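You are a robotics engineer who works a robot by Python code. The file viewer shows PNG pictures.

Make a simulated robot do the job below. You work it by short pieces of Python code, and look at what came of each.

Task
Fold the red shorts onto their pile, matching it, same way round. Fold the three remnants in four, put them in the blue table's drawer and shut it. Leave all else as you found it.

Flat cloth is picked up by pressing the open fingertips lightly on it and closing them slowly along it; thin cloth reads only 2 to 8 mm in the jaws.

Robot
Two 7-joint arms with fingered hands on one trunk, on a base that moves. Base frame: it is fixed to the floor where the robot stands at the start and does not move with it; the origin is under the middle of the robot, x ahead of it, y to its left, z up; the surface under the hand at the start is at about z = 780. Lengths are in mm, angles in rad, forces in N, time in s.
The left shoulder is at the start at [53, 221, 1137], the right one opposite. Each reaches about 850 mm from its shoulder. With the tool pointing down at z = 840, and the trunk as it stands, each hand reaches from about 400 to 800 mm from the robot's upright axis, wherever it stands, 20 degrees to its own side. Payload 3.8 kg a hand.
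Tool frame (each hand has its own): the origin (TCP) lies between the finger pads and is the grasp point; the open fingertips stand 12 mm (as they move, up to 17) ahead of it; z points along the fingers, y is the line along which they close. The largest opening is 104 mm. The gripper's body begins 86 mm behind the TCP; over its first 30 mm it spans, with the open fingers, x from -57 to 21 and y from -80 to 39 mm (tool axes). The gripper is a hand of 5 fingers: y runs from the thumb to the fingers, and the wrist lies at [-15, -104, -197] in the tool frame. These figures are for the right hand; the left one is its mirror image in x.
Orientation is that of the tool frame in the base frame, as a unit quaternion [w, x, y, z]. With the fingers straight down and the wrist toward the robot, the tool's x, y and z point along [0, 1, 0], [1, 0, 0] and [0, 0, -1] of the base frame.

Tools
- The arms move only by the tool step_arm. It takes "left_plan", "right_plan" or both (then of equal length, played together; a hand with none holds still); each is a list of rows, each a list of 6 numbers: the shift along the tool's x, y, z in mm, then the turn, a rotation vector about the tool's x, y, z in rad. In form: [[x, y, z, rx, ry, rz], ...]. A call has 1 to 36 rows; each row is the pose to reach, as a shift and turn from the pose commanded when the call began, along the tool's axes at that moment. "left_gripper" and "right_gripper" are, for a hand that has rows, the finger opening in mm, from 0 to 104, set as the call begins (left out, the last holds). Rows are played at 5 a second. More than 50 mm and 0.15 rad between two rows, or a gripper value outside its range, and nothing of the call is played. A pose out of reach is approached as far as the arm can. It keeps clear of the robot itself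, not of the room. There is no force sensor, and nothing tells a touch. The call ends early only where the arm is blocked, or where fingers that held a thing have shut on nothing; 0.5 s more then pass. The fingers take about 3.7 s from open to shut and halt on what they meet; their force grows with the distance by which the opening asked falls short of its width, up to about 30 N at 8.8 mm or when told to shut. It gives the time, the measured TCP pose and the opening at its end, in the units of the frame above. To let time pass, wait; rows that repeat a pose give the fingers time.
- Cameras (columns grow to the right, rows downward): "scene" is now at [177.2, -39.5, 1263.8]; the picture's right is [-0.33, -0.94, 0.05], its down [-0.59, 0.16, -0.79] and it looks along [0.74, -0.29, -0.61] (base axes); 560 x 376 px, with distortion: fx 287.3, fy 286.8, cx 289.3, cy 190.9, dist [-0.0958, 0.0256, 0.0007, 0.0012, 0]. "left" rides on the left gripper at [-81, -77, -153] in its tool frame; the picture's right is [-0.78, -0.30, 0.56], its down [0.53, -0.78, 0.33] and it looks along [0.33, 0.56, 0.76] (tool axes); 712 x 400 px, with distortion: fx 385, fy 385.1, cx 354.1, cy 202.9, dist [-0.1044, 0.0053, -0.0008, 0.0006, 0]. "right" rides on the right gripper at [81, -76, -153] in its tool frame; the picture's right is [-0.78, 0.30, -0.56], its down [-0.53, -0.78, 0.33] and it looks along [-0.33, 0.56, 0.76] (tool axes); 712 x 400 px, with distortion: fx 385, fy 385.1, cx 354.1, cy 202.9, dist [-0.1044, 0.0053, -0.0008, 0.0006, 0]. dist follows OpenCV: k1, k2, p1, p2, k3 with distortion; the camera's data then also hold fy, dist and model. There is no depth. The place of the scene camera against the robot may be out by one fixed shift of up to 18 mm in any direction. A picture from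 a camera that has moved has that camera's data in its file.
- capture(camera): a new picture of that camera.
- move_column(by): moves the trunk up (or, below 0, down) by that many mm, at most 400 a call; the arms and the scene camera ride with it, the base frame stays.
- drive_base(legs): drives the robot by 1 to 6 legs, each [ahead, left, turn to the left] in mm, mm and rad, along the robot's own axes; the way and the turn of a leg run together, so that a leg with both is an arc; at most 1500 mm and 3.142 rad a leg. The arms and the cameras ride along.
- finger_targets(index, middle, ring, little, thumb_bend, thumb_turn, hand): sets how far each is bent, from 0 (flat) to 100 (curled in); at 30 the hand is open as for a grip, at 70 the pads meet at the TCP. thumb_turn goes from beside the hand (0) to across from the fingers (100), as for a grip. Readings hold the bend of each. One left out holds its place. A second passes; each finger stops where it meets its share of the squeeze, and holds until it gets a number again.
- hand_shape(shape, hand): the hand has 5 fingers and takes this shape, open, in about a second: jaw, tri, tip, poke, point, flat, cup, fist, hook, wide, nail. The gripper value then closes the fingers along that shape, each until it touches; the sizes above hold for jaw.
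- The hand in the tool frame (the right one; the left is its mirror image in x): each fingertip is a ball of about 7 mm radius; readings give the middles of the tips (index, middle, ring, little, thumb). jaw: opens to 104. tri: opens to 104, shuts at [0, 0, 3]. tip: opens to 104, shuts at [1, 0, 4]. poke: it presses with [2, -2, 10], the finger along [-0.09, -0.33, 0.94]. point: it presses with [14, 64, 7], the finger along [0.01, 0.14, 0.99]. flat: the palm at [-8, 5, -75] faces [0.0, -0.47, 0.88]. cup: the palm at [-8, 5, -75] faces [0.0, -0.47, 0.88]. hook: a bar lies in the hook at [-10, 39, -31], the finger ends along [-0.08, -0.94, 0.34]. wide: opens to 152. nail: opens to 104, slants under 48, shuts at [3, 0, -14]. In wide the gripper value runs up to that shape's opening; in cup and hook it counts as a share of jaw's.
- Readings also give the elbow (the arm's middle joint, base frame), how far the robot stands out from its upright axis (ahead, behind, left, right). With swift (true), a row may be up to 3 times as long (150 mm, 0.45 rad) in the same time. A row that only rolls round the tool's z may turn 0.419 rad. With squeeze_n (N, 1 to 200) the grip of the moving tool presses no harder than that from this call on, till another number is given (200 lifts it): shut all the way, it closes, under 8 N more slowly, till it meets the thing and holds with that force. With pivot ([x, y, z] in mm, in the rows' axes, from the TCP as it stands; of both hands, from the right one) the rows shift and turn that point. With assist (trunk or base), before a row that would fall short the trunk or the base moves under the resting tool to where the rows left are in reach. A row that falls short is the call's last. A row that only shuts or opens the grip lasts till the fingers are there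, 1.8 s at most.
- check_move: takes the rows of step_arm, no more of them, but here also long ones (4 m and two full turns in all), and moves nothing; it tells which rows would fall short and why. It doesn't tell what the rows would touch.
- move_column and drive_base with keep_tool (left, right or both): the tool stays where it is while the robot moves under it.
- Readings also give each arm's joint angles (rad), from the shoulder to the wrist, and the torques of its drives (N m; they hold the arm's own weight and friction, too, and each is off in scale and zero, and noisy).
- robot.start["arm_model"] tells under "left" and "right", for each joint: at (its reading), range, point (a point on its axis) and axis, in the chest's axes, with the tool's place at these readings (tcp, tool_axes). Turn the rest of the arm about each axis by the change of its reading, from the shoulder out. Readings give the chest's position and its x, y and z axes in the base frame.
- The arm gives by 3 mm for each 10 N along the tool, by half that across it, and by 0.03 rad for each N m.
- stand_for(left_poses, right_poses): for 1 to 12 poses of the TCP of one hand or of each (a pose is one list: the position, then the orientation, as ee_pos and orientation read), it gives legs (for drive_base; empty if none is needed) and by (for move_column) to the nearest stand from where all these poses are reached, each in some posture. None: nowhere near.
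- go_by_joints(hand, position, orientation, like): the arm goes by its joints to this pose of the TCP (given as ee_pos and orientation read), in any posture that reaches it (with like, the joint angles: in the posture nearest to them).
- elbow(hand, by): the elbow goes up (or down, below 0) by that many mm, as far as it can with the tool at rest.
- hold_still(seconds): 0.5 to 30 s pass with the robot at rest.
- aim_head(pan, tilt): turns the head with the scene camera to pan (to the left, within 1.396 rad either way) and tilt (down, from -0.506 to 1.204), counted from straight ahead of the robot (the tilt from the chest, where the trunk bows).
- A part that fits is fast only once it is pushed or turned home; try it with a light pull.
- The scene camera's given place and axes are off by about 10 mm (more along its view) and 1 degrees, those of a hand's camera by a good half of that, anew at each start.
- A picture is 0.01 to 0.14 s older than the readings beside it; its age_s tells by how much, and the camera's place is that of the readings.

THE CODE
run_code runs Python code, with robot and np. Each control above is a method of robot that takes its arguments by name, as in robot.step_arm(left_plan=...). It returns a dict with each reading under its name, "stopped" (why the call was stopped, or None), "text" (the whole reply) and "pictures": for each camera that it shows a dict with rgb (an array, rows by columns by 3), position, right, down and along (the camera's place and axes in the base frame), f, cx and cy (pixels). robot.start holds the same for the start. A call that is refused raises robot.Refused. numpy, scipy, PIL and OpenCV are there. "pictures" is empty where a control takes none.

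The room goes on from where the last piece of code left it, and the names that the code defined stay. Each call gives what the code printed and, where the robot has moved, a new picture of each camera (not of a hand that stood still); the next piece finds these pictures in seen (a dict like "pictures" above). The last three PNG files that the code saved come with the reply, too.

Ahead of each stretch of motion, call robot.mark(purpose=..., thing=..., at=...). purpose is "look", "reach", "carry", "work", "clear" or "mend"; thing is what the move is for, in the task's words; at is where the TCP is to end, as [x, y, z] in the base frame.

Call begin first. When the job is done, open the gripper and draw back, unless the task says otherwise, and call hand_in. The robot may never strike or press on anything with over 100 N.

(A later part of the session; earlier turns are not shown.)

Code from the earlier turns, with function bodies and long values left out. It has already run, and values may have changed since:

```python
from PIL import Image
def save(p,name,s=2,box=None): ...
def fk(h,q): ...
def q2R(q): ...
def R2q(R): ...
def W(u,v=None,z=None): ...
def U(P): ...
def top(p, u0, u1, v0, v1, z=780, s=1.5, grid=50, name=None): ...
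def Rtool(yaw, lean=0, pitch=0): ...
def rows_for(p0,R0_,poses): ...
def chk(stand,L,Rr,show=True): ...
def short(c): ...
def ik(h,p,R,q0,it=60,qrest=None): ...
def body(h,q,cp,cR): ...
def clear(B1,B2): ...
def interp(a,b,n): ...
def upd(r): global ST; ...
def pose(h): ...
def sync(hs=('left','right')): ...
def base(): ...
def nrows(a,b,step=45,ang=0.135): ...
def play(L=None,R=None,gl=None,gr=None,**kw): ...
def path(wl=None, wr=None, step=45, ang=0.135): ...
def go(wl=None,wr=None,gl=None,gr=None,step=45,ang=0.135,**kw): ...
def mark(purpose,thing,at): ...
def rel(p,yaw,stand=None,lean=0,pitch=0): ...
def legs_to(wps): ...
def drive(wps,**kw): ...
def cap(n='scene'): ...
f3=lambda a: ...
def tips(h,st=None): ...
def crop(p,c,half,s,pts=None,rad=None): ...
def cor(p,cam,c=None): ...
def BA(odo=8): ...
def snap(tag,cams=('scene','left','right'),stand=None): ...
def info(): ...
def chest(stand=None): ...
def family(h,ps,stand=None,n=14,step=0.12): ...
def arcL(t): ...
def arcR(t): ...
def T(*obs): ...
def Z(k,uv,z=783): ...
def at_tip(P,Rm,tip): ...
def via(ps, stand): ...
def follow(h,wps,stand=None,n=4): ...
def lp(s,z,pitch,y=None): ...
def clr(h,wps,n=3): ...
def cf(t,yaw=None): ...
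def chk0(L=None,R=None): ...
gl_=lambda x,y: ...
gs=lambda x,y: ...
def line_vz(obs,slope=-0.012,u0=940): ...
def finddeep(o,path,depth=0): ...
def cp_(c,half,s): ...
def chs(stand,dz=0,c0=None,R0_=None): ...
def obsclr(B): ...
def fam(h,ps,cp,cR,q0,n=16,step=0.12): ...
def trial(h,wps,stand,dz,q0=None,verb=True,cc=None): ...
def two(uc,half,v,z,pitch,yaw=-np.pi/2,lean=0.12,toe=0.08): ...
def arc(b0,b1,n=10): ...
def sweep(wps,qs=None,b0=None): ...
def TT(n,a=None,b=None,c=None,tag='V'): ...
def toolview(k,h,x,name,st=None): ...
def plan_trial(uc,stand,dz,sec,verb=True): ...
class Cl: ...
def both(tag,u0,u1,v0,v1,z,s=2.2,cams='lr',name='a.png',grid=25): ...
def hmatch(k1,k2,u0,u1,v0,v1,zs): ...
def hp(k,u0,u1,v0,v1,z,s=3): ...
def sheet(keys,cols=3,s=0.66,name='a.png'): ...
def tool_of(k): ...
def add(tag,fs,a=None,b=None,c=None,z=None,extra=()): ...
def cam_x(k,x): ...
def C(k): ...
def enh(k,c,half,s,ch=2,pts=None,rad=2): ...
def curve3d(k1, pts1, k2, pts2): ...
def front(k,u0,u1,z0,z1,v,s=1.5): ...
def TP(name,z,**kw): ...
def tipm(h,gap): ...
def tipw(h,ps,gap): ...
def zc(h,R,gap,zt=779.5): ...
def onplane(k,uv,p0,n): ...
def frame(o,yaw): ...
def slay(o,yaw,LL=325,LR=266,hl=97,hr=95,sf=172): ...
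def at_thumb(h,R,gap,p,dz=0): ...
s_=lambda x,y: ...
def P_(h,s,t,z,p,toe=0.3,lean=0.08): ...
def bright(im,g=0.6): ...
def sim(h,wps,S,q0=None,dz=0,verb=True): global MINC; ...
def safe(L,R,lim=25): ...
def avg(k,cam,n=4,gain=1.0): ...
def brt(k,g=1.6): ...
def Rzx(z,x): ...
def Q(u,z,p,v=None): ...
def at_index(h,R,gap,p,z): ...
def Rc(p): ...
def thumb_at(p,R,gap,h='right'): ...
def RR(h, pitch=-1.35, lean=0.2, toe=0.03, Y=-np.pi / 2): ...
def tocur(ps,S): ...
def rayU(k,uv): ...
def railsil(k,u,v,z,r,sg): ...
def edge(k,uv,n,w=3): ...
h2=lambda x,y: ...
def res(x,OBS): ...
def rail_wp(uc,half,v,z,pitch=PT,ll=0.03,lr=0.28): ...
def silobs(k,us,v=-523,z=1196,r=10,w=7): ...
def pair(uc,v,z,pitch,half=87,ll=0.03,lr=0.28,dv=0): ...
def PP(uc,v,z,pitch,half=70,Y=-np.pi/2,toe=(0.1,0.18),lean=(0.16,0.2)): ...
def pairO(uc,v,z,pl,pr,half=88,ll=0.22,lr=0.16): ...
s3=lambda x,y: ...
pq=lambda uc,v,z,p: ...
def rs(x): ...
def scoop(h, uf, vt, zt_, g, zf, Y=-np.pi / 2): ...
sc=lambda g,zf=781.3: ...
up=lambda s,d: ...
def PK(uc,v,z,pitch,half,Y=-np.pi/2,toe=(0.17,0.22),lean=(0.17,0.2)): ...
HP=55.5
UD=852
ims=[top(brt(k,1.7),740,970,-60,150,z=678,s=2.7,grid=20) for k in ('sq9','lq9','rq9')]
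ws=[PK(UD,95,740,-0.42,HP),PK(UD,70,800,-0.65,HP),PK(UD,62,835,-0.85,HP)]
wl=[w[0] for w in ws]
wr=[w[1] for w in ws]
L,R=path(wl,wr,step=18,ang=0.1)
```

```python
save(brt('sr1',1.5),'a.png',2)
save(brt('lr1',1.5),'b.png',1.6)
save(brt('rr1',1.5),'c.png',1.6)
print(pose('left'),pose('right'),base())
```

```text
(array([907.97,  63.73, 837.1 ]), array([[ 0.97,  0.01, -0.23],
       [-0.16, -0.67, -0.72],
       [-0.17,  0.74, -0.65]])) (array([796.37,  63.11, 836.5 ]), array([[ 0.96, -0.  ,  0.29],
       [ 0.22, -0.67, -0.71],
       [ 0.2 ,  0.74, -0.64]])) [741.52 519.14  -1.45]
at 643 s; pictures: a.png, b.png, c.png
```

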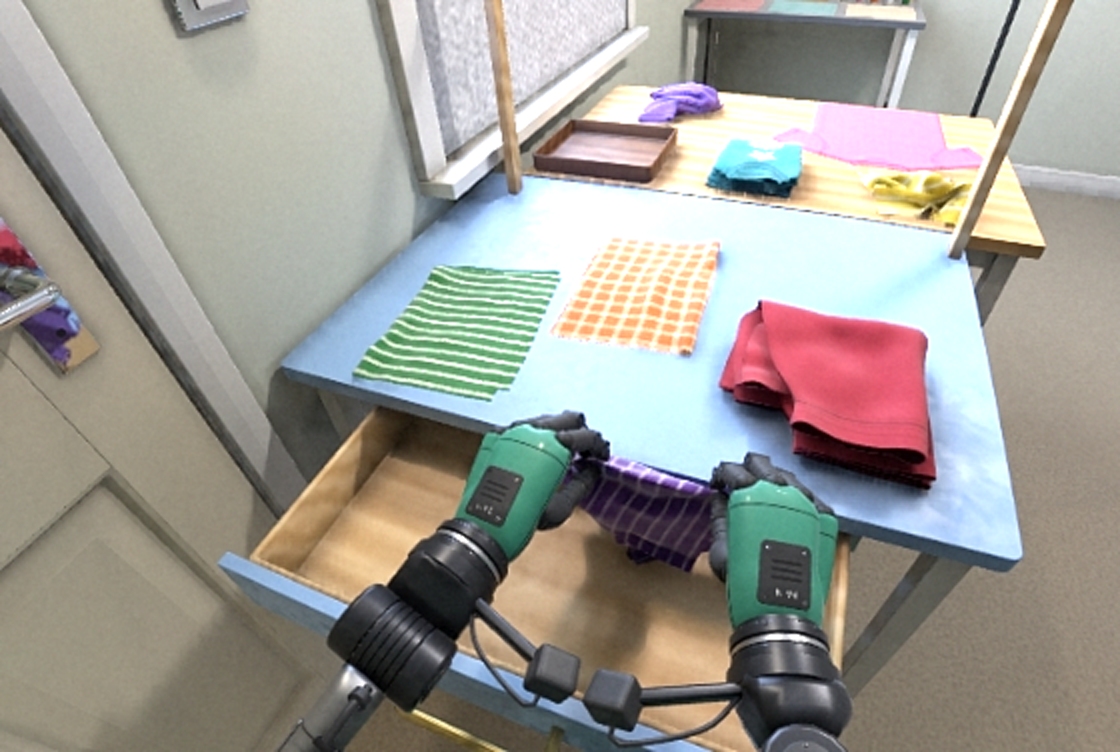

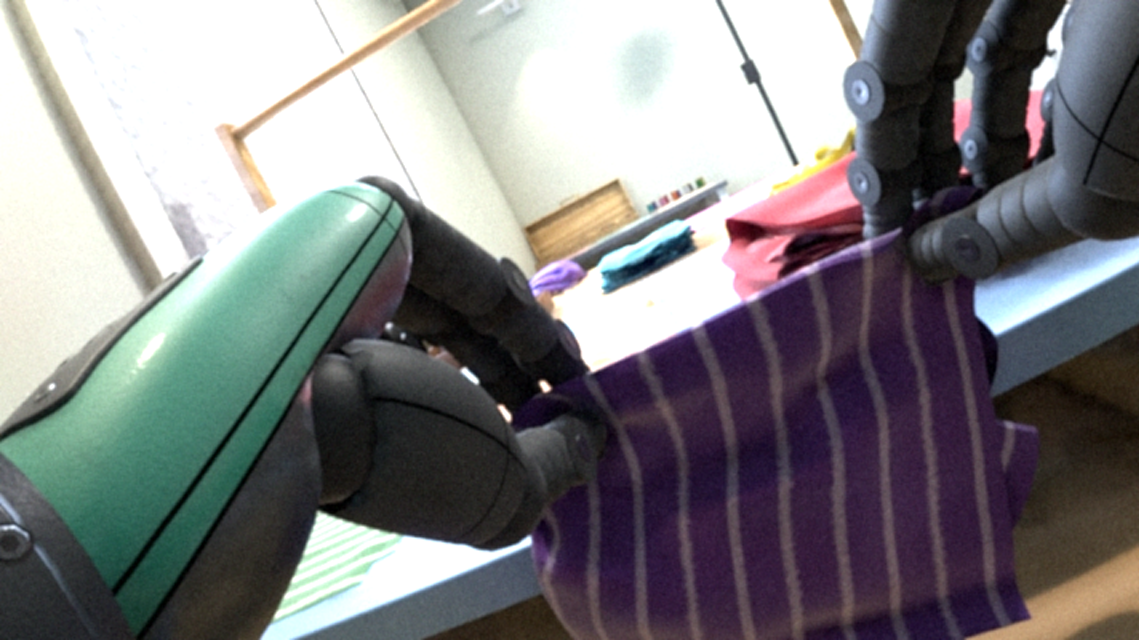

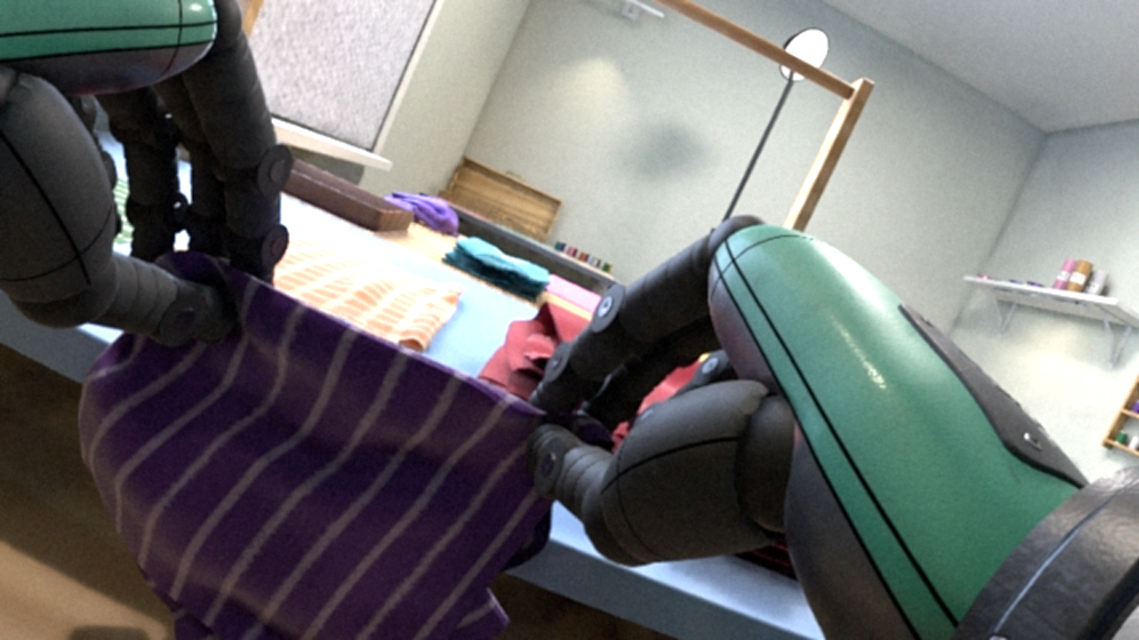

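```python
a=crop(brt('sr1',2.2),(322,255),(60,45),8)
Image.fromarray(a).save('a.png')
print(T(('lr1',(642,385)),('sr1',(345,285))))
print(T(('lr1',(647,267)),('rr1',(316,388))))
```

```text
(array([809.1,  73.5, 721.2]), [0.0, 0.0])
(array([787.6,  68.9, 776.9]), [0.8, 0.8])
at 643 s; pictures: a.png
```

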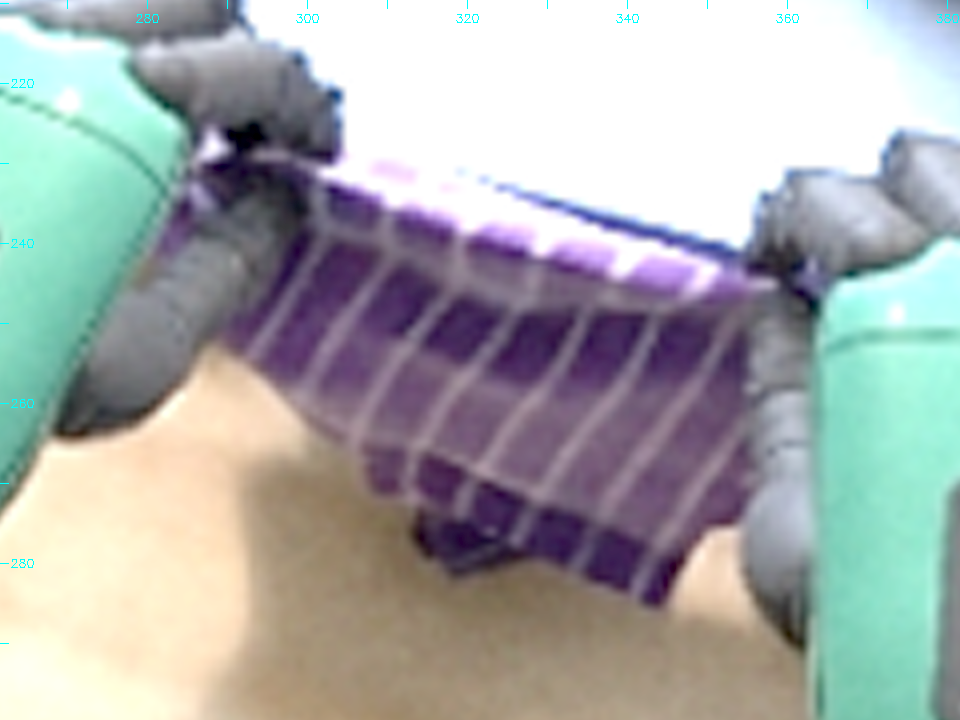

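```python
wp=[PK(880,45,900,-0.85,HP),PK(925,-40,935,-0.85,HP),PK(935,-118,925,-0.85,HP),PK(935,-120,898,-0.85,HP),PK(935,-80,884,-0.8,HP),PK(935,-35,842,-0.65,HP),PK(935,3,808,-0.5,HP)]
L,R=path([w[0] for w in wp],[w[1] for w in wp],step=[45,45,45,20,18,20,18])
print(len(L));print(chk0(L,R))
sim('left',[w[0] for w in wp],None);sim('right',[w[1] for w in wp],None)
```

```text
19
OK
  l [936.  45. 900.] e 0 elb [1092.  563.  883.] wall 214 lever 283 axis 281 low 811 [-0.17  0.5  -0.17  2.32 -0.01 -0.39  0.58]
  l [980. -40. 935.] e 0 elb [1140.  473.  902.] wall 166 lever 215 axis 329 low 830 [ 0.2   0.65 -0.23  2.09  0.21 -0.44  0.61]
  l [ 990. -118.  925.] e 0 elb [1134.  405.  914.] wall 172 lever 178 axis 337 low 842 [ 0.49  0.6  -0.39  1.76  0.29 -0.35  0.57]
  l [ 990. -120.  898.] e 0 elb [1127.  408.  907.] wall 179 lever 188 axis 329 low 835 [ 0.46  0.58 -0.4   1.71  0.26 -0.29  0.55]
  l [990. -80. 884.] e 0 elb [1138.  443.  906.] wall 168 lever 199 axis 332 low 834 [ 0.33  0.63 -0.35  1.84  0.26 -0.33  0.57]
  l [990. -35. 842.] e 0 elb [1159.  472.  918.] wall 147 lever 198 axis 348 low 840 [ 0.23  0.74 -0.36  1.94  0.32 -0.41  0.59]
  l [990.   3. 808.] e 0 elb [1178.  487.  935.] wall 128 lever 192 axis 366 low 807 [ 0.17  0.84 -0.38  1.99  0.4  -0.49  0.6 ]
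  r [824.  45. 900.] e 0 elb [424. 260. 928.] wall 491 lever 445 axis 210 low 856 [ 0.79  0.54 -1.39  2.15 -0.74 -1.38  1.63]
  r [870. -40. 935.] e 0 elb [475. 221. 947.] wall 446 lever 398 axis 299 low 875 [ 0.95  0.37 -1.28  1.88 -0.56 -1.26  1.57]
  r [ 880. -118.  925.] e 0 elb [499. 204. 962.] wall 436 lever 400 axis 326 low 890 [ 1.03  0.29 -1.25  1.59 -0.52 -1.06  1.63]
  r [ 880. -120.  898.] e 0 elb [502. 209. 955.] wall 436 lever 402 axis 320 low 882 [ 1.01  0.28 -1.27  1.53 -0.58 -1.03  1.69]
  r [880. -80. 884.] e 0 elb [491. 220. 945.] wall 437 lever 397 axis 318 low 871 [ 0.95  0.31 -1.29  1.66 -0.56 -1.11  1.65]
  r [880. -35. 842.] e 0 elb [482. 232. 933.] wall 439 lever 399 axis 302 low 840 [ 0.89  0.34 -1.31  1.74 -0.45 -1.16  1.59]
  r [880.   3. 808.] e 0 elb [478. 241. 926.] wall 441 lever 401 axis 287 low 806 [ 0.85  0.35 -1.33  1.79 -0.33 -1.2   1.54]
at 643 s; pictures: scene
```

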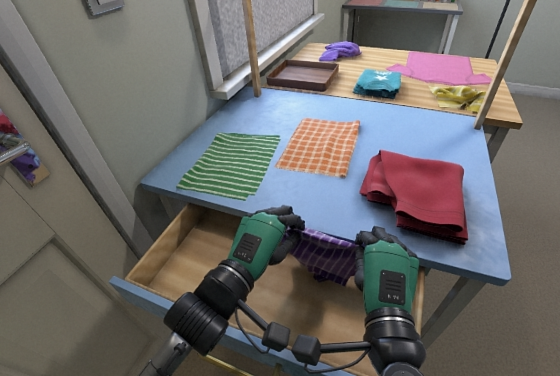

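```python
mark('mend','purple remnant',[935,3,808])
L,R=path([w[0] for w in wp[:4]],[w[1] for w in wp[:4]],step=[40,40,35,15])
play(L,R)
snap('r2')
save(brt('sr2',1.3),'a.png',2)
save(brt('lr2',1.5),'b.png',1.6)
save(brt('rr2',1.5),'c.png',1.6)
```

```text
left at [ 989.3 -119.3  899.3] err [-1.2  0.7  1.3] rot 0.005 gap 7.2 elbow [1127.  409.  907.]
right at [ 878.9 -119.4  899.8] err [-0.6  0.6  1.8] rot 0.004 gap 6.4 elbow [500. 209. 956.]
at 646 s; pictures: scene, right, left, a.png, b.png, c.png
```

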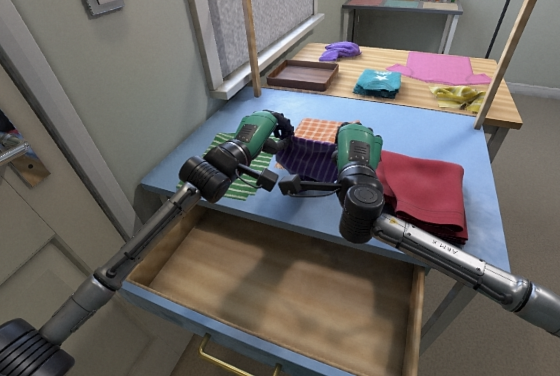

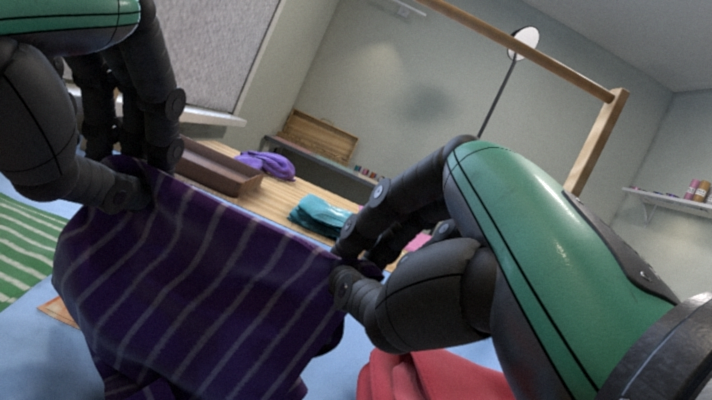

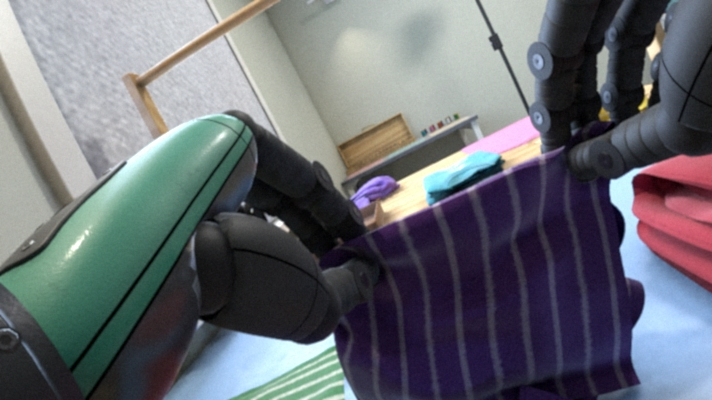

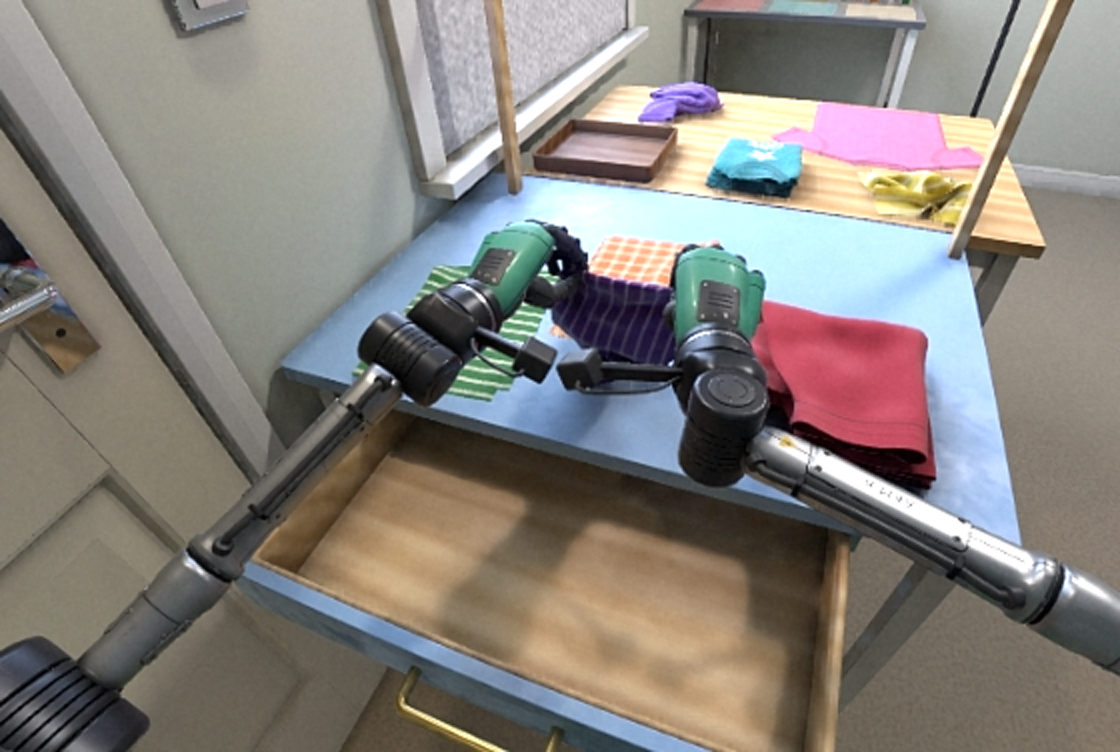

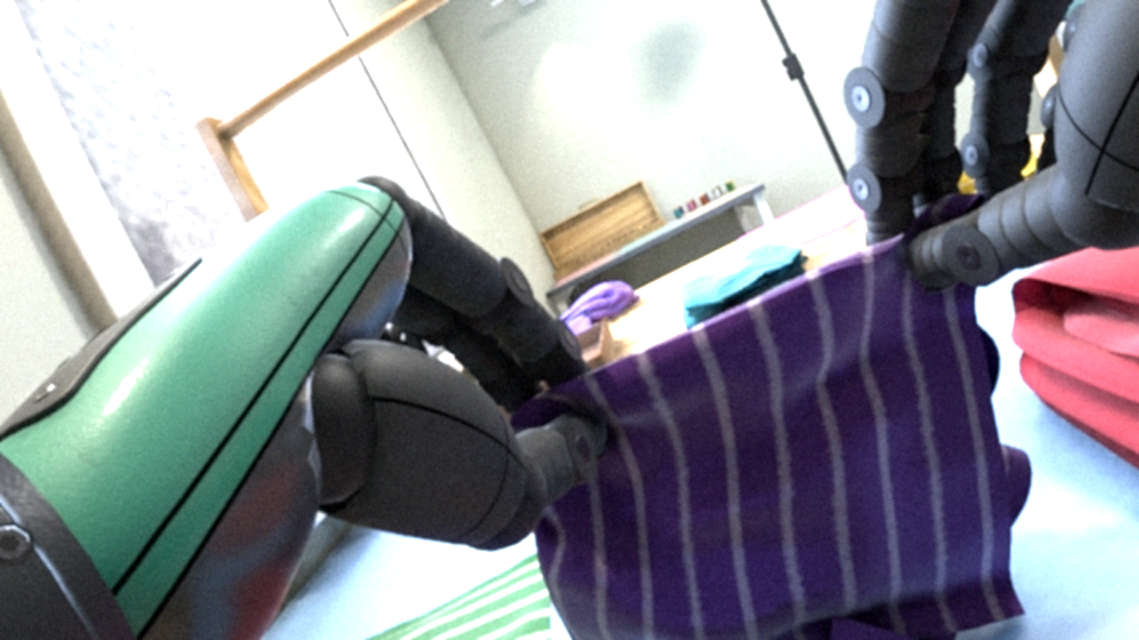

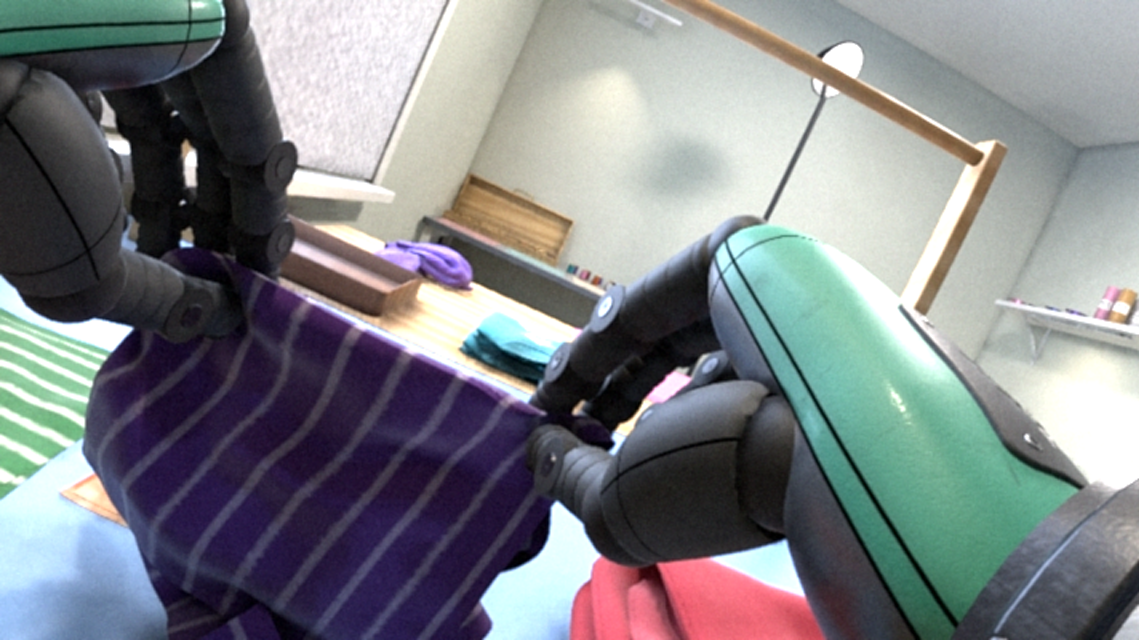

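```python
w2=[PK(935,-100,904,-0.85,HP),PK(935,-65,897,-0.85,HP),PK(935,-40,878,-0.8,HP)]
L,R=path([w[0] for w in w2],[w[1] for w in w2],step=18)
play(L,R)
snap('r3')
Image.fromarray(crop(brt('sr3',1.8),(310,190),(70,50),7)).save('a.png')
save(brt('lr3',1.5),'b.png',1.6)
save(brt('rr3',1.5),'c.png',1.6)
```

```text
left at [989.5 -38.3 879.9] err [-1.   1.7  1.9] rot 0.007 gap 7.2 elbow [1137.  484.  900.]
right at [879.1 -39.2 880.2] err [-0.4  0.8  2.2] rot 0.008 gap 6.4 elbow [483. 230. 936.]
at 648 s; pictures: scene, right, left, a.png, b.png, c.png
```

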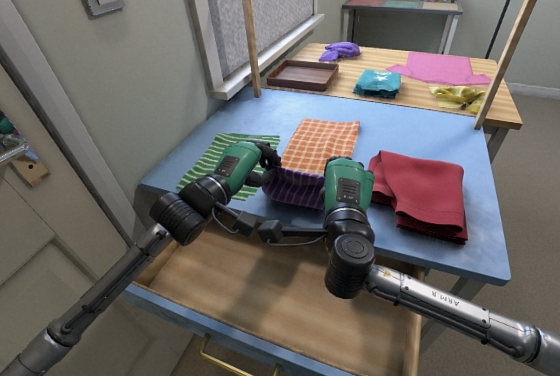

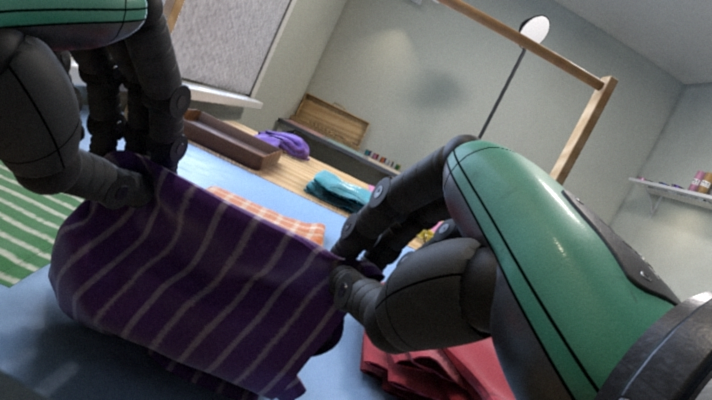

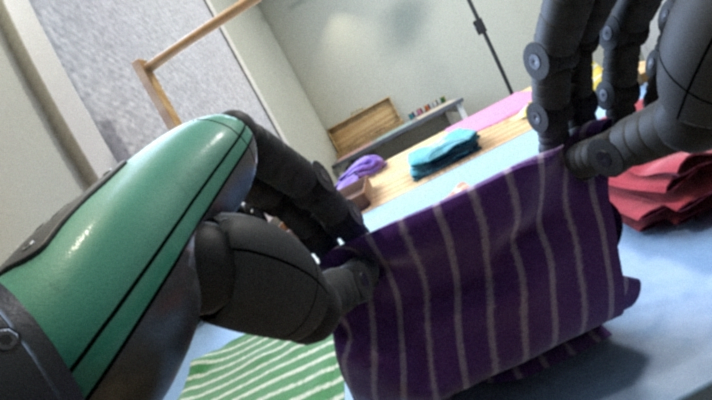

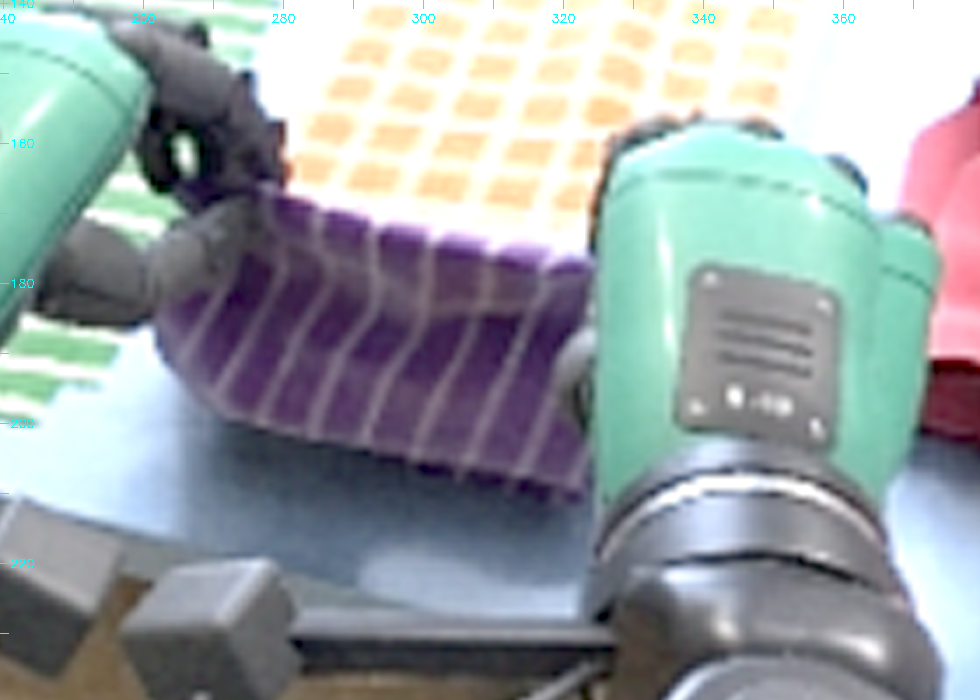

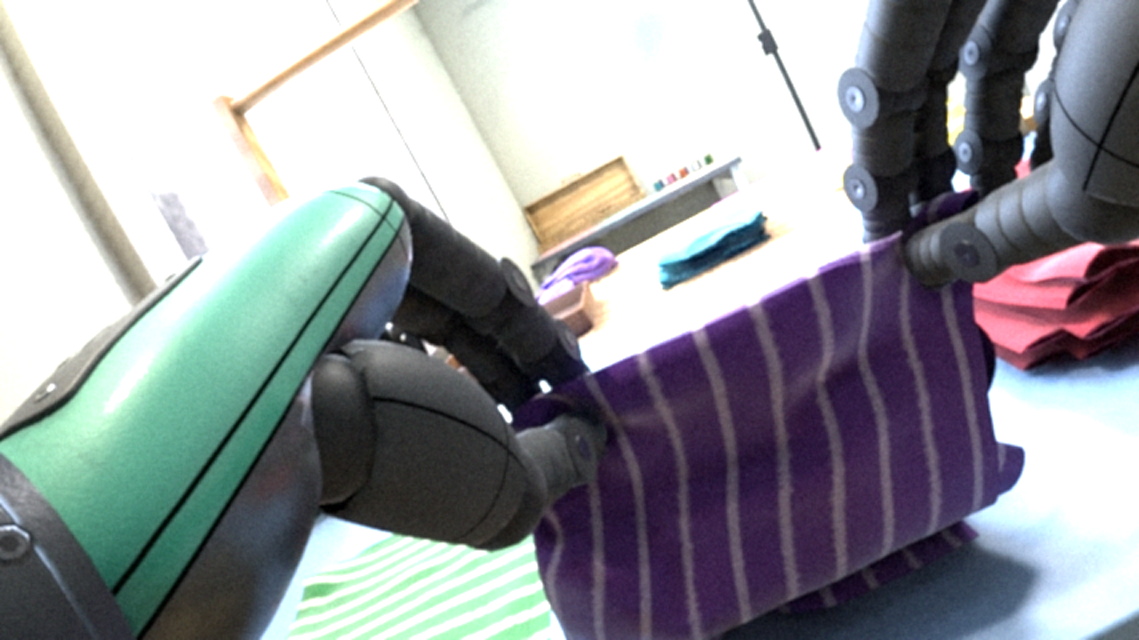

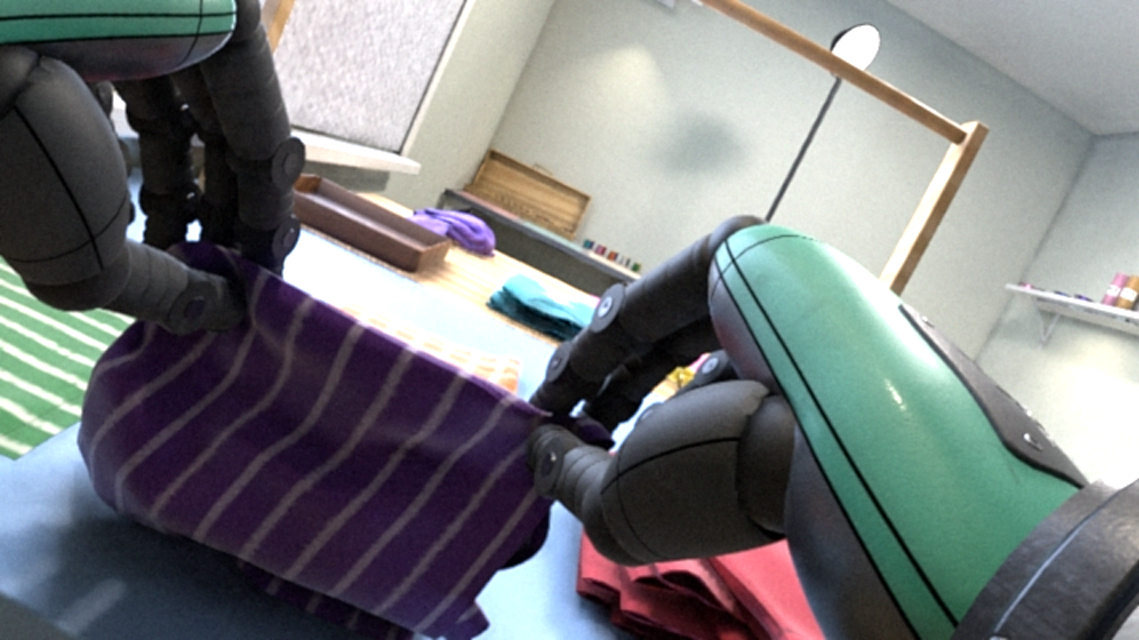

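```python
print(Z('lr3',(610.6,335.6),781),Z('lr3',(490,381),781))
print(T(('lr3',(622,313)),('rr3',(268,397))))
Image.fromarray(enh('lr3',(560,330),(100,70),5)).save('a.png')
Image.fromarray(enh('rr3',(180,330),(140,70),4)).save('b.png')
```

```text
[[891.6 -44.5 781. ]] [[959.2 -50.4 781. ]]
(array([890.3, -24.1, 808.4]), [0.2, 0.2])
at 648 s; pictures: a.png, b.png
```

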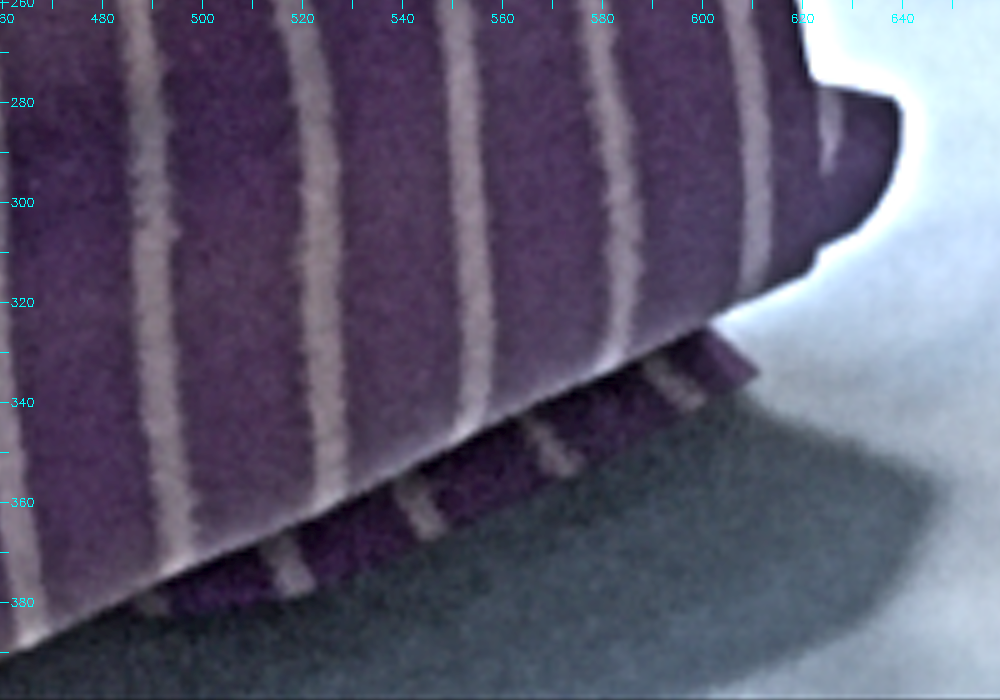

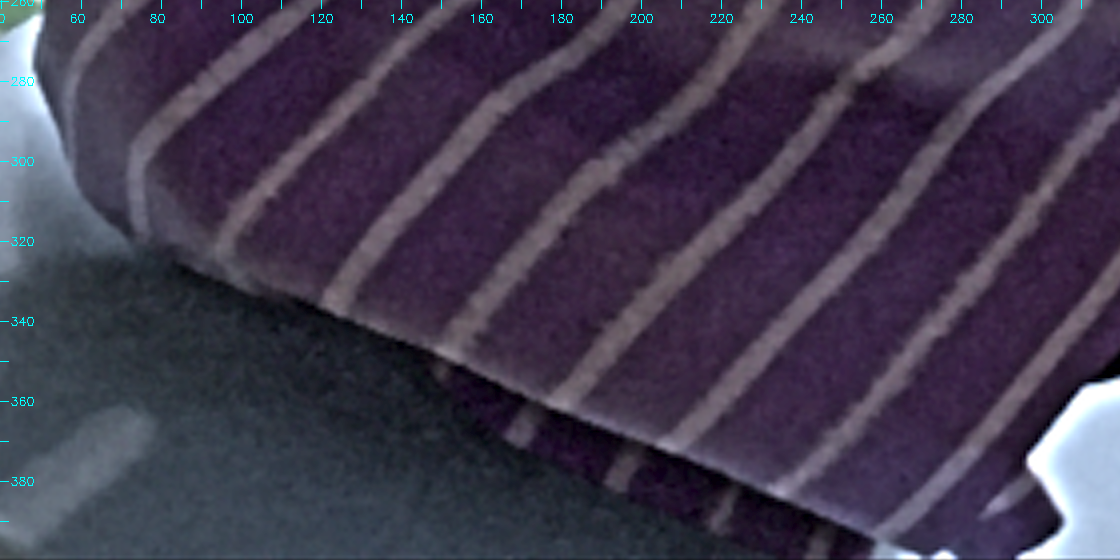

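```python
w2=[PK(935,-10,858,-0.75,HP),PK(935,12,830,-0.62,HP),PK(935,28,808,-0.5,HP)]
L,R=path([w[0] for w in w2],[w[1] for w in w2],step=18)
assert chk0(L,R)=='OK'
play(L,R)
snap('r4')
Image.fromarray(crop(brt('sr4',1.6),(295,205),(70,50),7)).save('a.png')
save(brt('lr4',1.5),'b.png',1.6)
save(brt('rr4',1.5),'c.png',1.6)
```

```text
left at [990.2  28.8 809.6] err [-0.3  0.8  1.6] rot 0.003 gap 7.2 elbow [1178.  513.  937.]
right at [878.9  29.  809. ] err [-0.6  1.   1. ] rot 0.003 gap 6.4 elbow [474. 249. 919.]
at 649 s; pictures: scene, right, left, a.png, b.png, c.png
```

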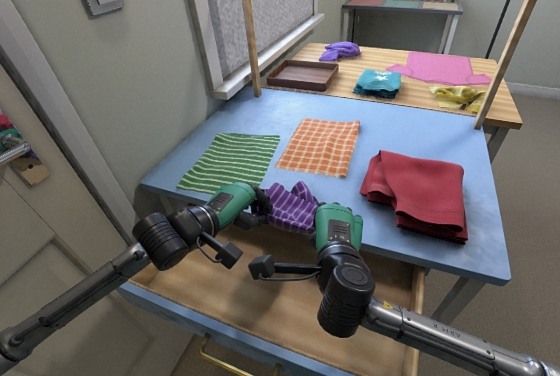

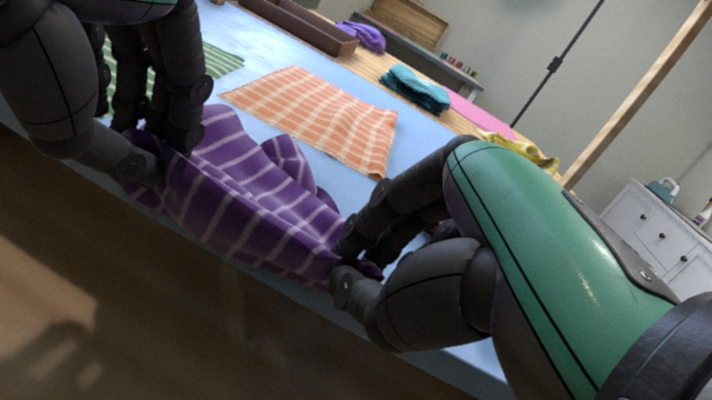

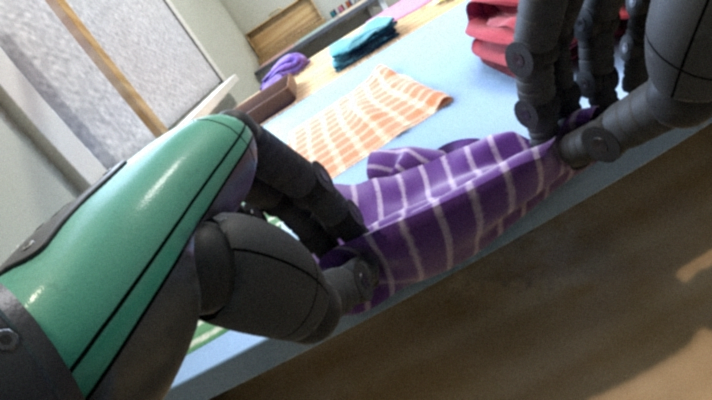

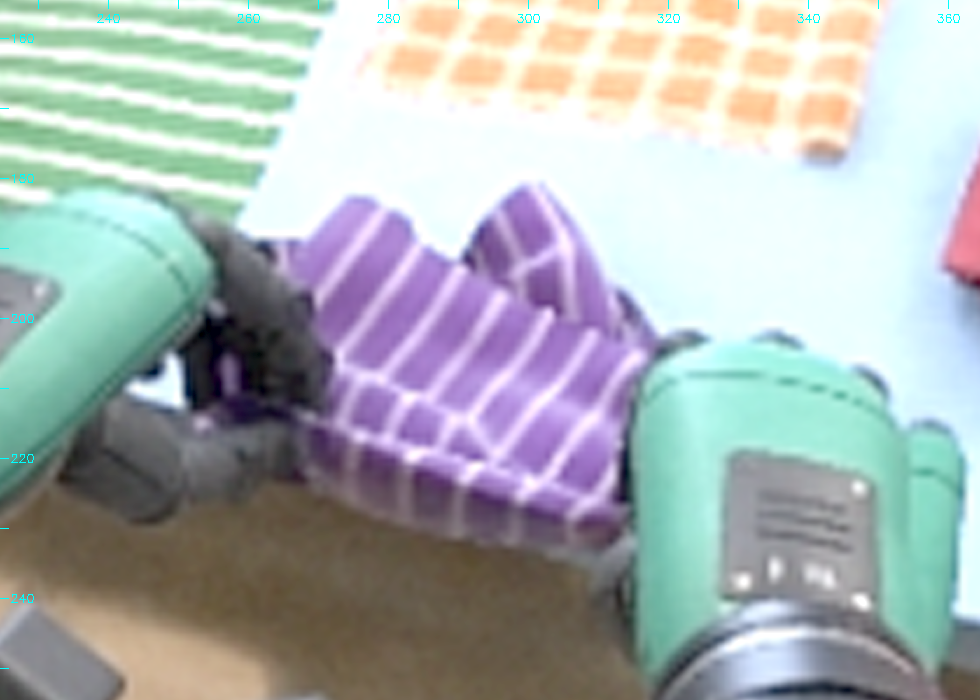

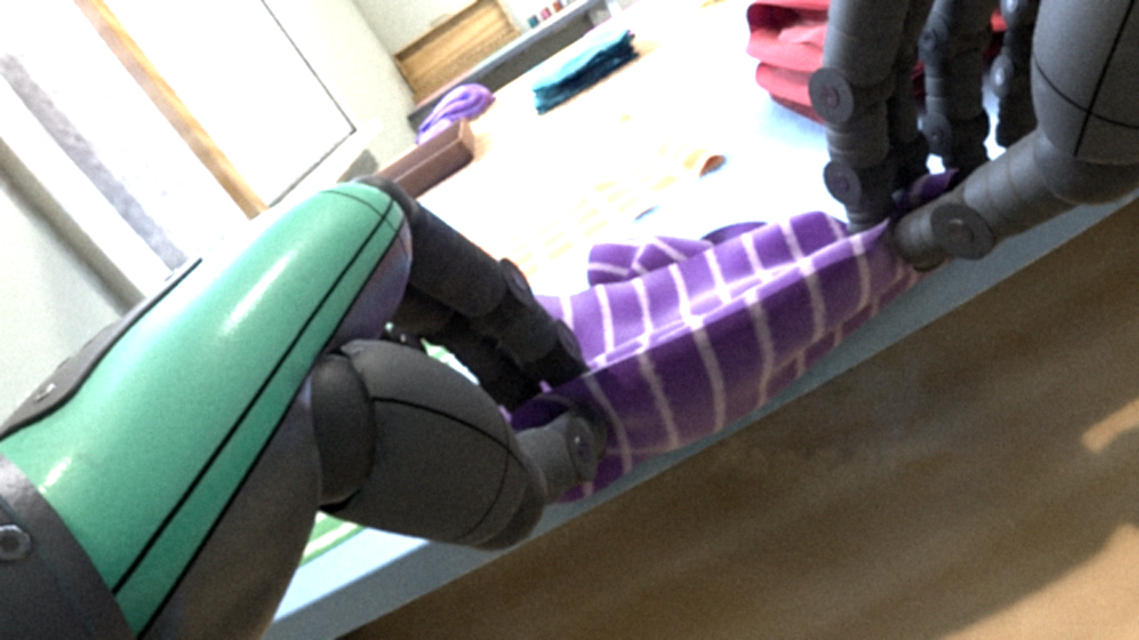

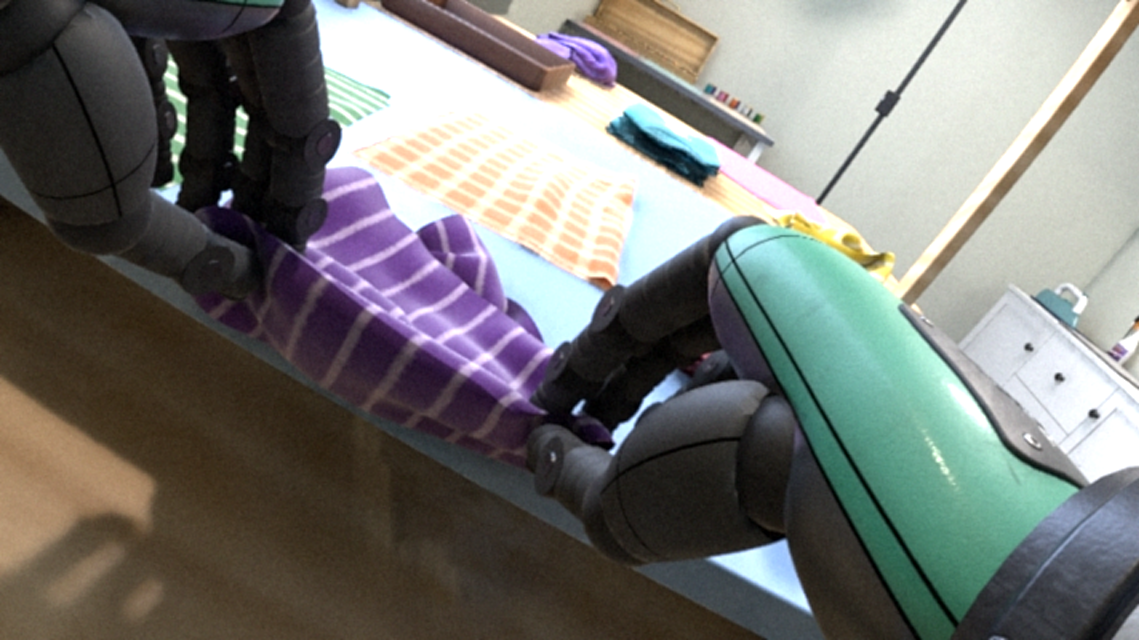

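```python
mark('mend','purple remnant',[852,118,699])
w2=[PK(920,68,803,-0.52,HP),PK(895,95,772,-0.48,HP),PK(865,110,730,-0.4,HP),PK(853,118,701,-0.33,HP)]
L,R=path([w[0] for w in w2],[w[1] for w in w2],step=[22,22,22,16])
safe(L,R)
play(L,R)
snap('r5');info()
Image.fromarray(crop(brt('sr5',2.0),(310,290),(80,55),6)).save('a.png')
save(brt('lr5',1.8),'b.png',1.6)
save(brt('rr5',1.8),'c.png',1.6)
```

```text
left wall,lever,err [135. 217.   0.]
left at [907.8 119.3 702.7] err [-0.7  1.3  1.7] rot 0.006 gap 7.2 elbow [1115.  568.  897.]
right at [797.  119.1 701.9] err [-0.5  1.1  0.9] rot 0.006 gap 6.2 elbow [395. 301. 913.]
left tq [4.36, 1.81, 3.94, 6.56, -0.27, 0.68, -0.01] bend [68.0, 69.0, 71.0, 71.0, 69.0, 100.0] tipz [696.3 694.4 692.7 702.1 692.8]
right tq [8.02, 0.82, 4.3, 6.16, -0.97, 0.08, -0.03] bend [68.0, 70.0, 71.0, 71.0, 69.0, 100.0] tipz [696.9 692.6 691.5 699.9 694.7]
at 652 s; pictures: scene, right, left, a.png, b.png, c.png
```

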